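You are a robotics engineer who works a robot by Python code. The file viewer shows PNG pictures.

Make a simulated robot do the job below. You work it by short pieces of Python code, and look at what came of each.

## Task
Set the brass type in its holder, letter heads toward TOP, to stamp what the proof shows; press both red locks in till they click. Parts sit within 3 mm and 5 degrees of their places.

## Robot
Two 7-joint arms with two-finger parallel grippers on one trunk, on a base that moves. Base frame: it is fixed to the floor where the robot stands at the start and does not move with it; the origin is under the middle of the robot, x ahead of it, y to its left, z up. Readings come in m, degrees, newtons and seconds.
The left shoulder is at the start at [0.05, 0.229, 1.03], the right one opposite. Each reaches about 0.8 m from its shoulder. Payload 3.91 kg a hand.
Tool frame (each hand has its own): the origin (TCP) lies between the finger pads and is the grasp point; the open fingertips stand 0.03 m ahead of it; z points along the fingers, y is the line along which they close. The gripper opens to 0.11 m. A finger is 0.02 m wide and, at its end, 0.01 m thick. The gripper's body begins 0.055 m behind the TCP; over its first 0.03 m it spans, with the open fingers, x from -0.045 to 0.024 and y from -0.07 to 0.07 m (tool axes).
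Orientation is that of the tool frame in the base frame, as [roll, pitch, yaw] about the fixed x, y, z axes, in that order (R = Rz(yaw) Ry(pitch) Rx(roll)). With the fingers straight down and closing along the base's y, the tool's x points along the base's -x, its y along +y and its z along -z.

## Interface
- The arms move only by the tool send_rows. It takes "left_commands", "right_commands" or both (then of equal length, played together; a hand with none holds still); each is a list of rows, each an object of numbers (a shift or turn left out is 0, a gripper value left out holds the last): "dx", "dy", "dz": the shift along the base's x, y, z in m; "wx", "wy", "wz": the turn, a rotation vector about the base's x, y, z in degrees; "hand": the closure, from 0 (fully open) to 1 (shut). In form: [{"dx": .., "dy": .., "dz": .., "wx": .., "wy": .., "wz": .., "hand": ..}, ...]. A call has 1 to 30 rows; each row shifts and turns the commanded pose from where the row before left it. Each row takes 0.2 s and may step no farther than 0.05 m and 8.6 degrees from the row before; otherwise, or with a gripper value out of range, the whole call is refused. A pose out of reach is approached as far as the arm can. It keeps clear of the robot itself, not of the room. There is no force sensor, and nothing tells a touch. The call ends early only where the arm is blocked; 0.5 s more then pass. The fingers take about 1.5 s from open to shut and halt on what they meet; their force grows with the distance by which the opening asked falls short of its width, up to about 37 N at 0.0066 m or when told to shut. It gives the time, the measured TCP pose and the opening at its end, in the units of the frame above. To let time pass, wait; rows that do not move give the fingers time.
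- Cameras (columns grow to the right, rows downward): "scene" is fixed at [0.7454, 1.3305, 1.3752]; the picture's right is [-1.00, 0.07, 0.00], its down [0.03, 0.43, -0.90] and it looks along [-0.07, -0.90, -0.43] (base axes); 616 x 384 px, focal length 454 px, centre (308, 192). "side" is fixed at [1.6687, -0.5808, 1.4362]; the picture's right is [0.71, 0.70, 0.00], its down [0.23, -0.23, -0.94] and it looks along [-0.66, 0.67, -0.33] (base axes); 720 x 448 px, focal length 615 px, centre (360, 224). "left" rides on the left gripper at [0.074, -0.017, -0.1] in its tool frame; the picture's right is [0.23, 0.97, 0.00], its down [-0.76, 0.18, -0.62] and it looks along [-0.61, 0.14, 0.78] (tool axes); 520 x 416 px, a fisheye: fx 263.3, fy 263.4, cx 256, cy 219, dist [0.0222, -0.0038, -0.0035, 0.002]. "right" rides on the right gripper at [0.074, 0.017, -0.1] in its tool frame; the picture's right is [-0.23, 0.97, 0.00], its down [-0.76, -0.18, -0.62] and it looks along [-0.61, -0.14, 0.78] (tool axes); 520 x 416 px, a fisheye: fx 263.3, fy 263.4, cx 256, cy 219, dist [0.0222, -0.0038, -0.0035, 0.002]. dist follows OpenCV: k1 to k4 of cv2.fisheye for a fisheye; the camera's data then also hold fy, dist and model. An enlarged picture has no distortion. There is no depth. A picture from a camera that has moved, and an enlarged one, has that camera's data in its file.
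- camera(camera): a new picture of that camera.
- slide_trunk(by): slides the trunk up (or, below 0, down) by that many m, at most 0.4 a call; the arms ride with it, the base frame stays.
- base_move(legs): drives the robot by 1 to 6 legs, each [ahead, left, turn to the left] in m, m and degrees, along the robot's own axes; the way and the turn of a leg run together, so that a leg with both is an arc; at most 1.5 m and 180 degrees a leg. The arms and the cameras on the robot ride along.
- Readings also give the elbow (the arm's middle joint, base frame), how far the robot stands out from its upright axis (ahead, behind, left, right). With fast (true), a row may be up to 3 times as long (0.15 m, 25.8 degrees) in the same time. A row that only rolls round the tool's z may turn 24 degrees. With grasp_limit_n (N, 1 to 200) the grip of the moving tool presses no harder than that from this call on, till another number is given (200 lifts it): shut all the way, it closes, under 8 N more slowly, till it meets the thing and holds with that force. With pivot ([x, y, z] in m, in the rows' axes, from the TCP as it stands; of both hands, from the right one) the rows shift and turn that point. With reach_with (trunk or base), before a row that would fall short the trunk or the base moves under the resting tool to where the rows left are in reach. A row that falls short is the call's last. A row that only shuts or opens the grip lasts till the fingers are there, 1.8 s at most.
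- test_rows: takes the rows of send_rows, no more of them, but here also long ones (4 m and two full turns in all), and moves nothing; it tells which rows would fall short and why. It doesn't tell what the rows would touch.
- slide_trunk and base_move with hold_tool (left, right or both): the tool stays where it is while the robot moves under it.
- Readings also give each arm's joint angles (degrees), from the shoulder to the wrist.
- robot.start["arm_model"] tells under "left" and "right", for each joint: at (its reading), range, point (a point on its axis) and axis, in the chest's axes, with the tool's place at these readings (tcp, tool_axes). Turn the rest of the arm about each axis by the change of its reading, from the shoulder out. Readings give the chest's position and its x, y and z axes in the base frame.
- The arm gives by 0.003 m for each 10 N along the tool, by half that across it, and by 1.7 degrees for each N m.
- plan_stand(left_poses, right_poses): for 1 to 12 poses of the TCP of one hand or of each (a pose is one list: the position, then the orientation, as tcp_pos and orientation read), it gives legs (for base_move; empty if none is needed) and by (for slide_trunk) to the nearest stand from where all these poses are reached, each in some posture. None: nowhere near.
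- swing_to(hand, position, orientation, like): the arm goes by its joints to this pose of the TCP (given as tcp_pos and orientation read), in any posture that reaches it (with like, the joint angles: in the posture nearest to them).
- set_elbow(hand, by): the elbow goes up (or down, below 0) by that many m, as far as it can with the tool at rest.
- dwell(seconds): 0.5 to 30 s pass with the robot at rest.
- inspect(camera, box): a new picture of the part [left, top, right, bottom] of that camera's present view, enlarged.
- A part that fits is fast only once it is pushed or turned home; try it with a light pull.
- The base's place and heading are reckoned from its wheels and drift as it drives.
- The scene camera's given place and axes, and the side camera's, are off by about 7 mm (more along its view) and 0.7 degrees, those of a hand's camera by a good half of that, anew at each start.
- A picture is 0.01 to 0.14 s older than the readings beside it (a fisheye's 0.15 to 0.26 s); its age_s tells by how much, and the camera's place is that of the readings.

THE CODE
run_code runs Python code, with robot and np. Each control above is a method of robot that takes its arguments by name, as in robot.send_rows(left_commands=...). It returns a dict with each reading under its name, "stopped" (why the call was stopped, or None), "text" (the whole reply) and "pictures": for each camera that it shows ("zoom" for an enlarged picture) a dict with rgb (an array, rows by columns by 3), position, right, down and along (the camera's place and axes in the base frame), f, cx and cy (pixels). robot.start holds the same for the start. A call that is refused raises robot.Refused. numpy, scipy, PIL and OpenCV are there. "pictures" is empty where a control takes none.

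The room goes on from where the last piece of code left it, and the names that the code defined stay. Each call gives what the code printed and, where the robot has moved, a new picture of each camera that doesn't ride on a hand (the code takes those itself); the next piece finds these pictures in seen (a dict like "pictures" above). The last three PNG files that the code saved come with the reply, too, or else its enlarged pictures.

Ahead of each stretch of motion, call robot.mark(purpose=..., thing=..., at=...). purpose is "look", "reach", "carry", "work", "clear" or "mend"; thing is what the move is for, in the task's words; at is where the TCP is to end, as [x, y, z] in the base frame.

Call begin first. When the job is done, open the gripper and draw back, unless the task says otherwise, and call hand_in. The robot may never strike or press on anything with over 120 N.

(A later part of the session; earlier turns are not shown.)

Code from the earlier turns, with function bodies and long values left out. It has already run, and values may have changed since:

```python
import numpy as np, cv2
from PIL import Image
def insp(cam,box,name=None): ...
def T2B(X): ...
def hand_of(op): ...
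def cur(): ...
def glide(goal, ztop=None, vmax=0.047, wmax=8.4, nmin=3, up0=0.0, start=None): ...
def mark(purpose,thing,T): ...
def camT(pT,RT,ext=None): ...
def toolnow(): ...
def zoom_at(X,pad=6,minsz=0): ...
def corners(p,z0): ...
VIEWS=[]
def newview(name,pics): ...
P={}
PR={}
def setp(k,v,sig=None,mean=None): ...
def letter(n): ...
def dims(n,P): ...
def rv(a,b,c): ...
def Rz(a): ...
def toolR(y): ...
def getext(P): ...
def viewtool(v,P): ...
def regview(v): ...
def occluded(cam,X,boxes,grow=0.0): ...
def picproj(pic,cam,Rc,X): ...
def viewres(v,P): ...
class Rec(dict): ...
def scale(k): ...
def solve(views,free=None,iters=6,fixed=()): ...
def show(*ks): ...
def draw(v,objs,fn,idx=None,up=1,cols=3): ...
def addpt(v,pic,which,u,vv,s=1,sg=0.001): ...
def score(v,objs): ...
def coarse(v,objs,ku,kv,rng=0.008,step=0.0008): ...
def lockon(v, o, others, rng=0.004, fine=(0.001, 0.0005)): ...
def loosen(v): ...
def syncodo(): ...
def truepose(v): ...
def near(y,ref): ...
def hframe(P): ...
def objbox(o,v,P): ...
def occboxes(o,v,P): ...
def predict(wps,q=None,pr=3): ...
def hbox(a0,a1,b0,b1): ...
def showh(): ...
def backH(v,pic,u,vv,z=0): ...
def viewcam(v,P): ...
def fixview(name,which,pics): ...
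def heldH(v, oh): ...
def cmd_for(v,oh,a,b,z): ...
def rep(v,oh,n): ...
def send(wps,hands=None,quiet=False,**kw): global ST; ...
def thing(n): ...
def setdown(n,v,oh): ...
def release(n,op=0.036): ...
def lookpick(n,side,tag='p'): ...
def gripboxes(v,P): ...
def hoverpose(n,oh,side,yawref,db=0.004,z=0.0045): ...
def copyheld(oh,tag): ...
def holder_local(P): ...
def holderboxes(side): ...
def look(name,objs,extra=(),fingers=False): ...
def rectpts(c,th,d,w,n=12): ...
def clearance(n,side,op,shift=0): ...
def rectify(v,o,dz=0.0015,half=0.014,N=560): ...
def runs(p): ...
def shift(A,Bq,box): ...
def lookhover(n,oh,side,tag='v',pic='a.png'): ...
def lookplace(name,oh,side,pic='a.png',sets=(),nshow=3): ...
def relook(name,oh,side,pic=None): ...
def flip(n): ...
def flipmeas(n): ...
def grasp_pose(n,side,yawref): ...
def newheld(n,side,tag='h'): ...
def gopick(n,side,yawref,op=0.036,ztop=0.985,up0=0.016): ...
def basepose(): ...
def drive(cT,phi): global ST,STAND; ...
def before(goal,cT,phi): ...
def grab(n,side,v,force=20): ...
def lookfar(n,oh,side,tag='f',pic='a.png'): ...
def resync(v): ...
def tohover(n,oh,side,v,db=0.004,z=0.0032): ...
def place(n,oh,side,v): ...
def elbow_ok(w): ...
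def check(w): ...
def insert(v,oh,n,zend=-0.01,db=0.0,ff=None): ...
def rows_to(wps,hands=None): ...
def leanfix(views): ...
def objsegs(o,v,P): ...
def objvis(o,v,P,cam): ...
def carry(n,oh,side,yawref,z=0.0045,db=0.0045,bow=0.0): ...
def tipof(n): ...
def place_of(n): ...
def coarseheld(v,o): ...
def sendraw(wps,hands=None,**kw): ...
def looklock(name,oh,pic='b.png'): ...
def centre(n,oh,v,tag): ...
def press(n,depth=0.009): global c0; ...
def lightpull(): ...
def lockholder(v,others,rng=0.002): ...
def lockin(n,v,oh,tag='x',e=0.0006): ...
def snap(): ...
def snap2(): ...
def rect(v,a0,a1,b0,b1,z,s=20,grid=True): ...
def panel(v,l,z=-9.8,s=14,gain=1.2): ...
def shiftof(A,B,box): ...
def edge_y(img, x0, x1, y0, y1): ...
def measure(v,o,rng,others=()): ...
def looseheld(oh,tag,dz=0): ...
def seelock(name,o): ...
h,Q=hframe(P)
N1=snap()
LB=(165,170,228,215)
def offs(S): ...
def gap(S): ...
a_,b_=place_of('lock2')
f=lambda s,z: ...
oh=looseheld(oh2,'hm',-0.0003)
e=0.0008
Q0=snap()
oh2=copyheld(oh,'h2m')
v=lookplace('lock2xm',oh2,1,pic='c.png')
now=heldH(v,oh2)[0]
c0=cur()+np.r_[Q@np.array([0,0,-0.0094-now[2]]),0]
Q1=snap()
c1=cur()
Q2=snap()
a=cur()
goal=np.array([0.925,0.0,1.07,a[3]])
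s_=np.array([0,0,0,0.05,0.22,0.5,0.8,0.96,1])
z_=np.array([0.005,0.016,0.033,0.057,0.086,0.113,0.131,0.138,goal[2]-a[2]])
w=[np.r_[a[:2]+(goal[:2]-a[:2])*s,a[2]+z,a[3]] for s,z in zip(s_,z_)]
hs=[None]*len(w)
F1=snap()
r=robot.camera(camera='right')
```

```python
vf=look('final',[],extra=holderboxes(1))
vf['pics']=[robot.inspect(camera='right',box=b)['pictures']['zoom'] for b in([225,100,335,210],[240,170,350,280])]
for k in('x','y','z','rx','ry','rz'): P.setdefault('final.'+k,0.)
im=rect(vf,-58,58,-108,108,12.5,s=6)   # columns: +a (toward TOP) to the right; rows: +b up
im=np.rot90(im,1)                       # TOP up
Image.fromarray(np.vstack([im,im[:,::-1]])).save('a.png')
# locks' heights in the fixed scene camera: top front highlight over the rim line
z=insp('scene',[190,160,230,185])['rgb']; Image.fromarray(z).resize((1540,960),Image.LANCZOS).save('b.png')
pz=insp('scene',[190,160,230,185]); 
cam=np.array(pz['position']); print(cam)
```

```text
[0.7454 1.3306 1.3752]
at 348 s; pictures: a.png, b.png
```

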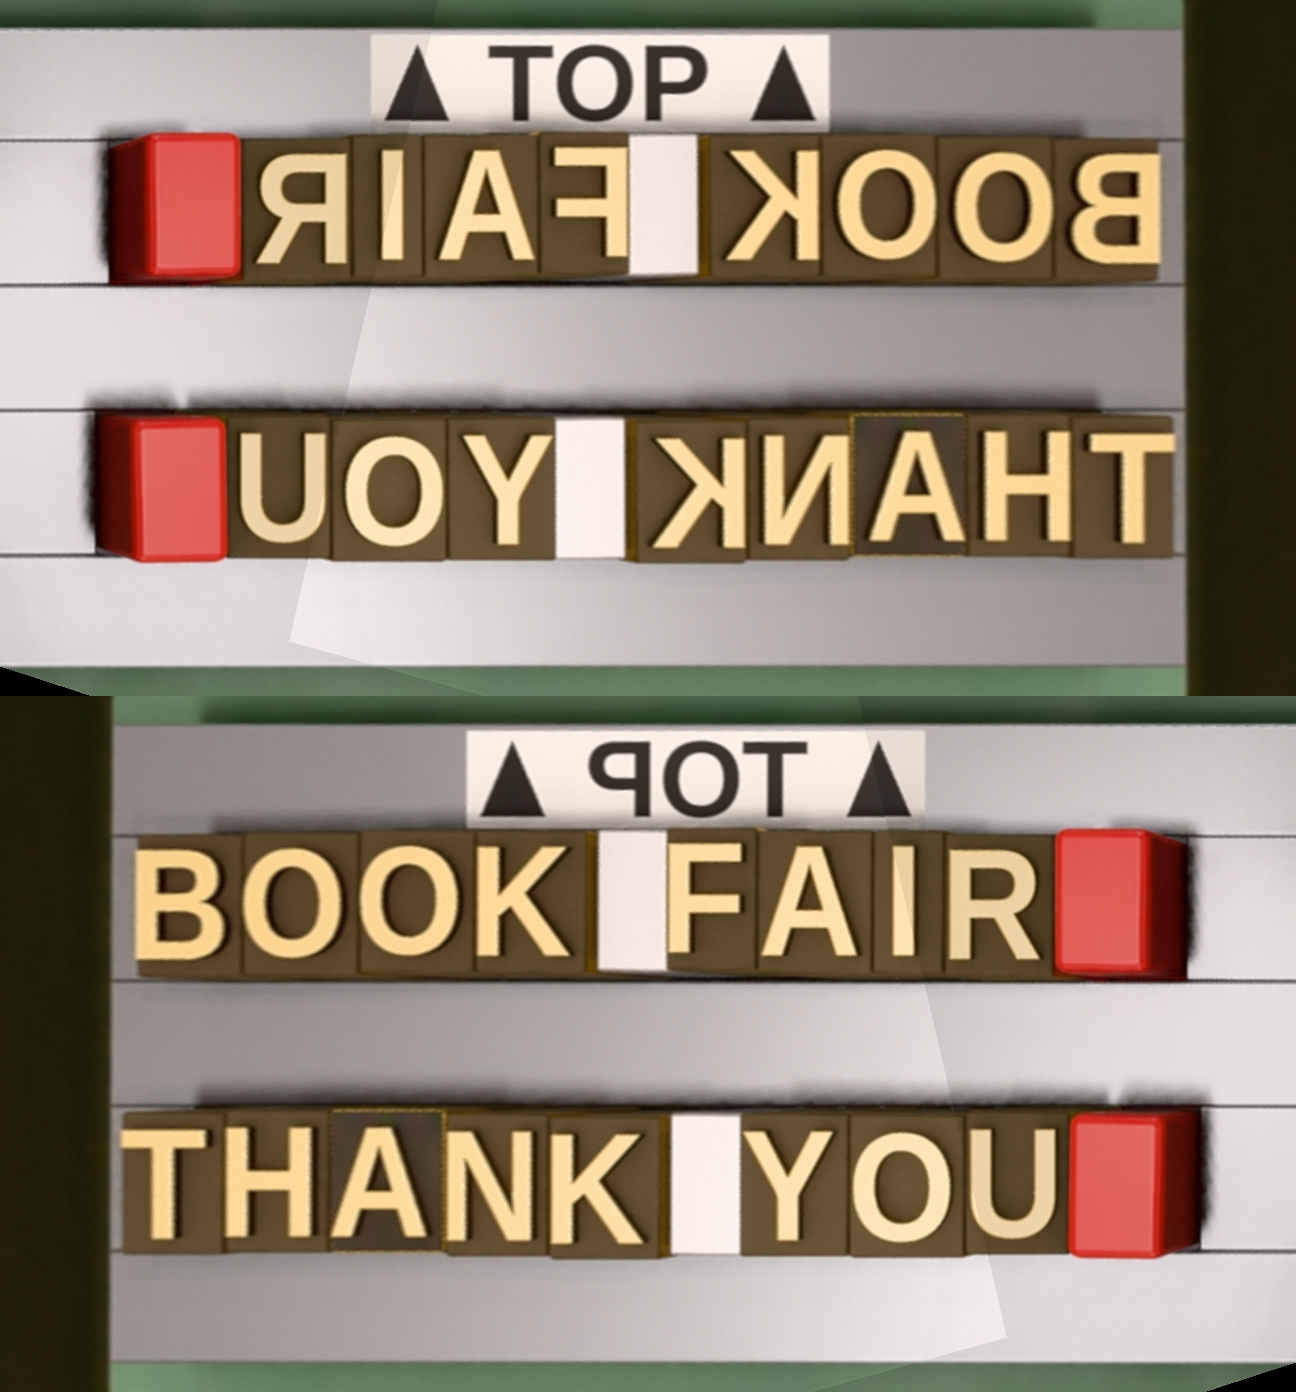

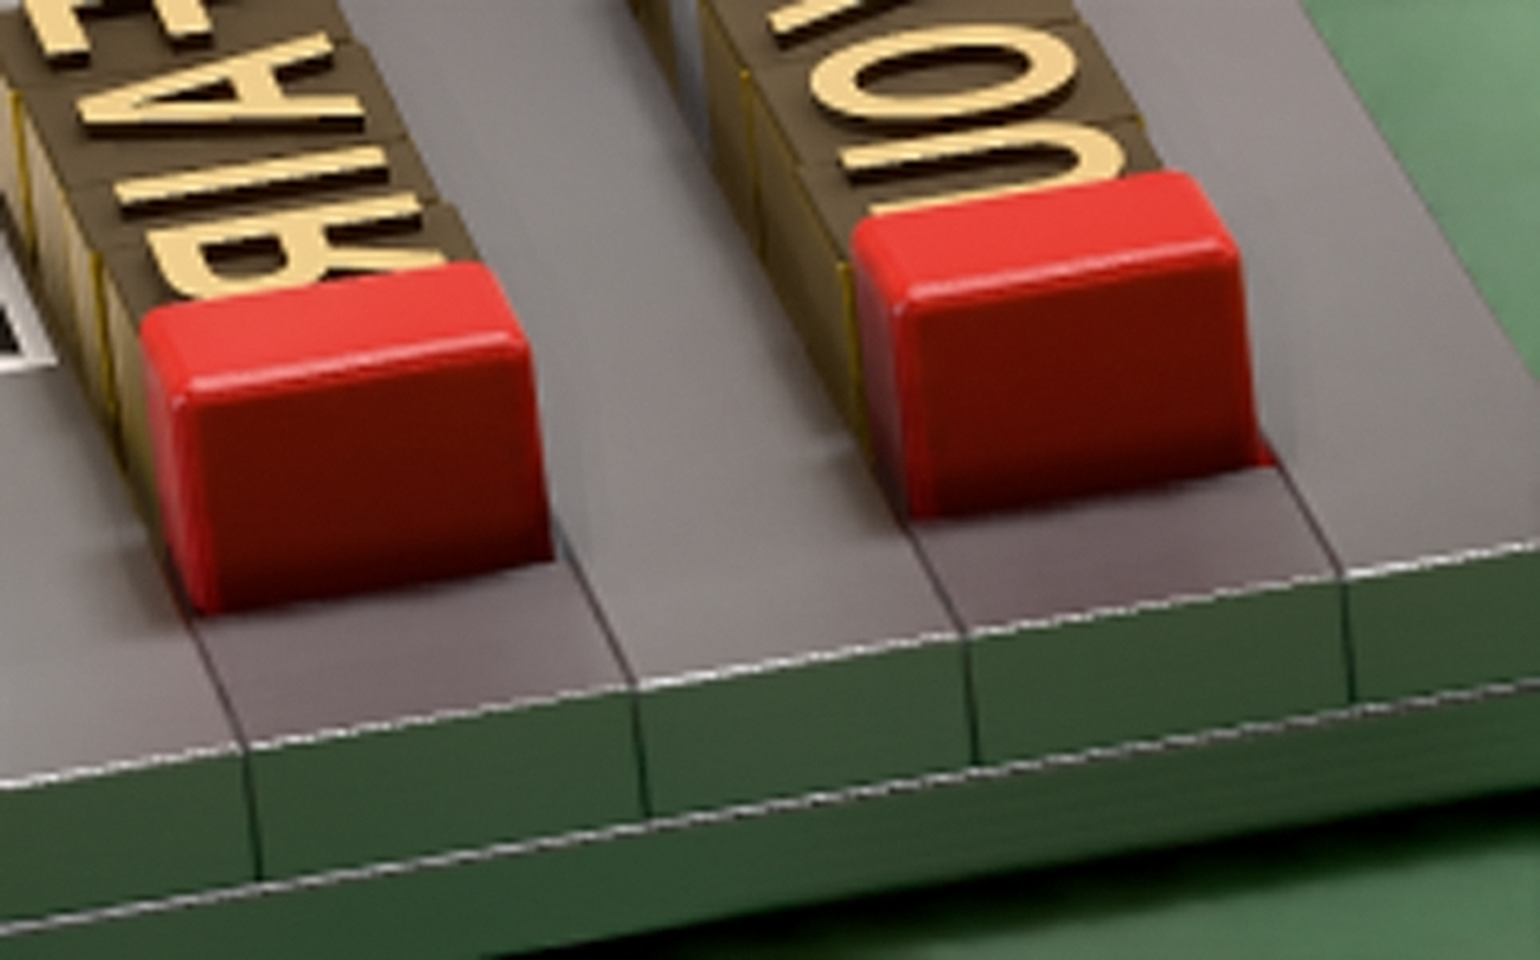

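```python
p=insp('side',[322,292,362,322])['rgb']; Image.fromarray(p).resize((1200,900),Image.LANCZOS).save('a.png')
p=robot.inspect(camera='right',box=[250,200,310,260])['pictures']['zoom']['rgb']; Image.fromarray(p).resize((900,900),Image.LANCZOS).save('b.png')
p=insp('scene',[196,143,226,162])['rgb']; Image.fromarray(p).resize((1232,768),Image.LANCZOS).save('c.png')
```

```text
at 348 s; pictures: a.png, b.png, c.png
```

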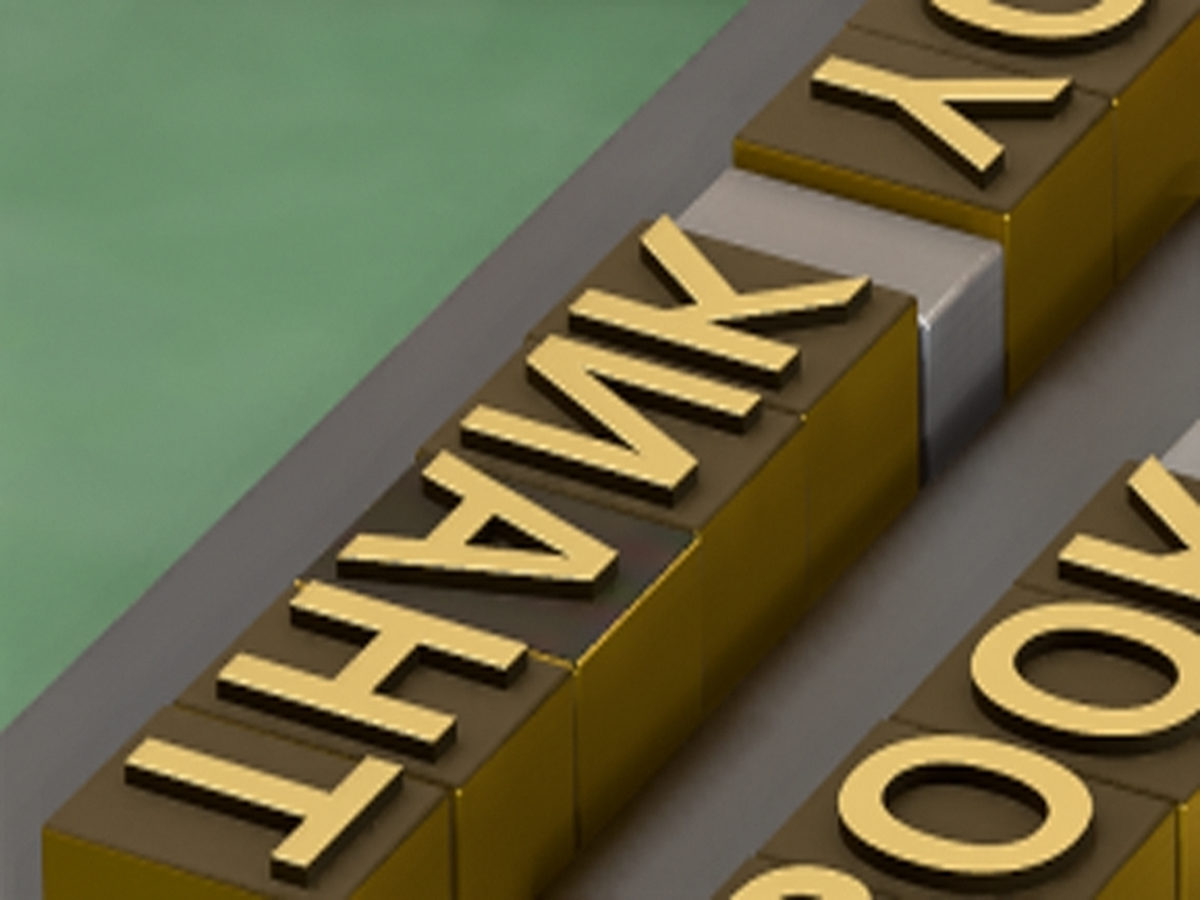

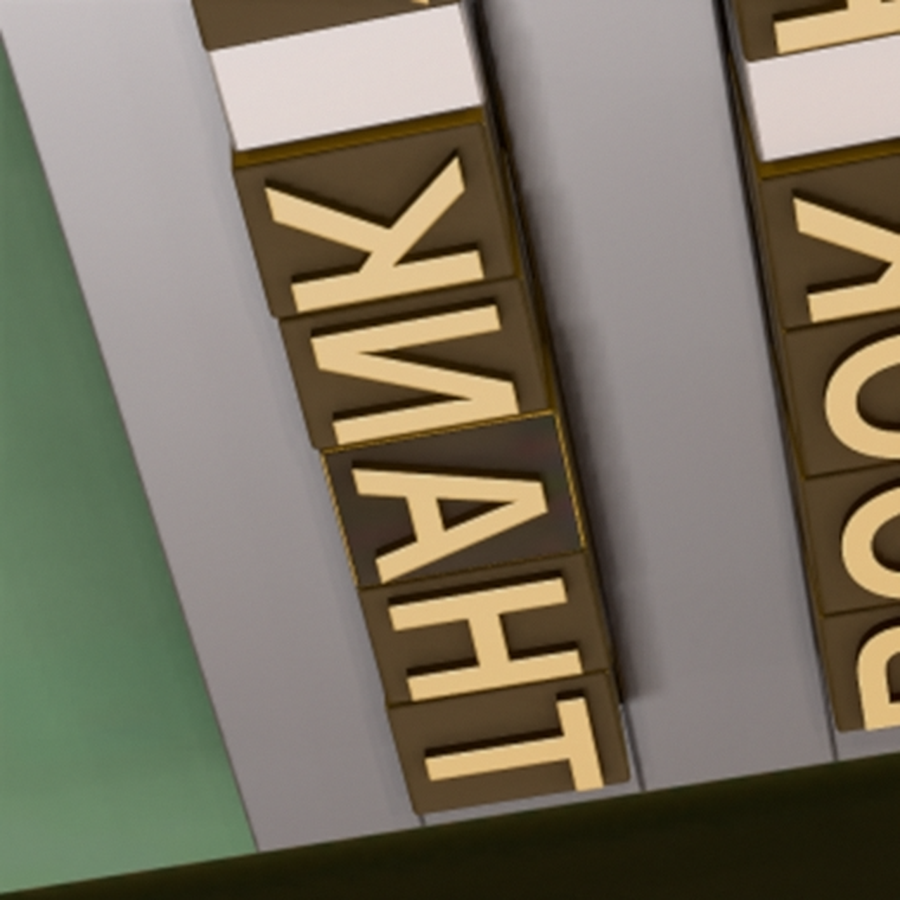

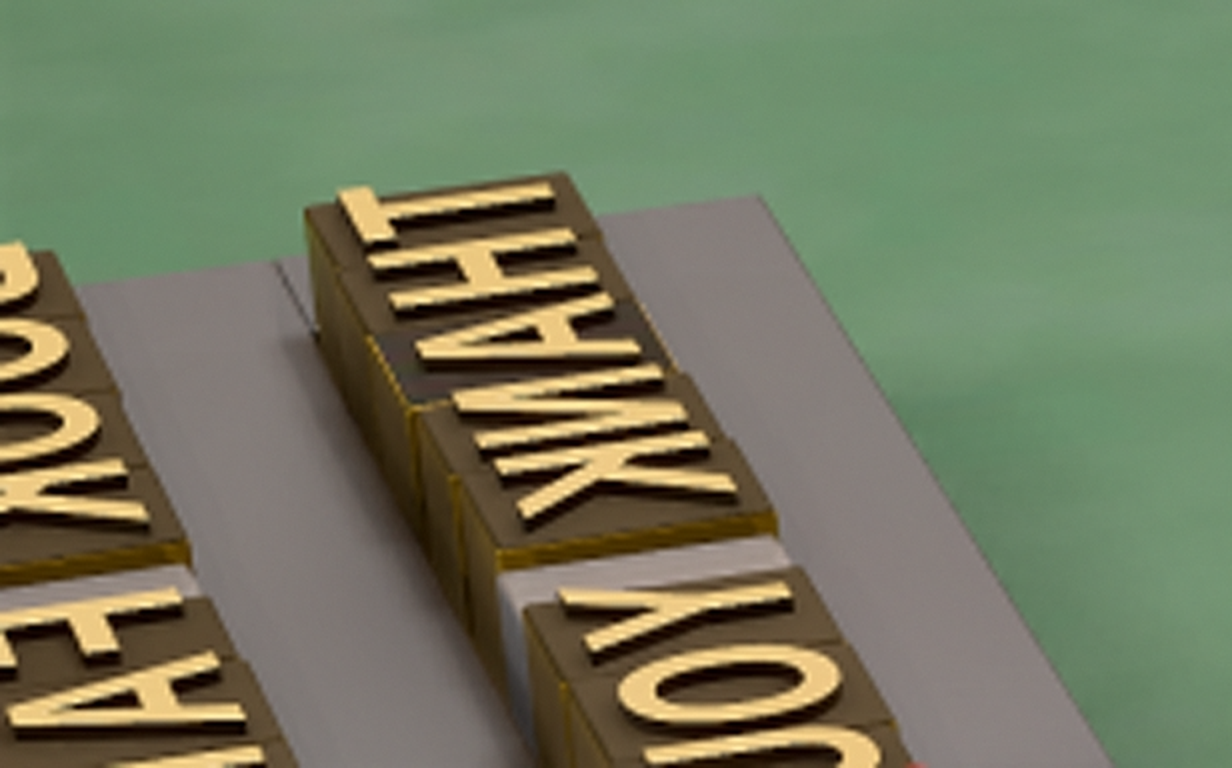

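Request:
hand_in()

```text
Handed in.
```

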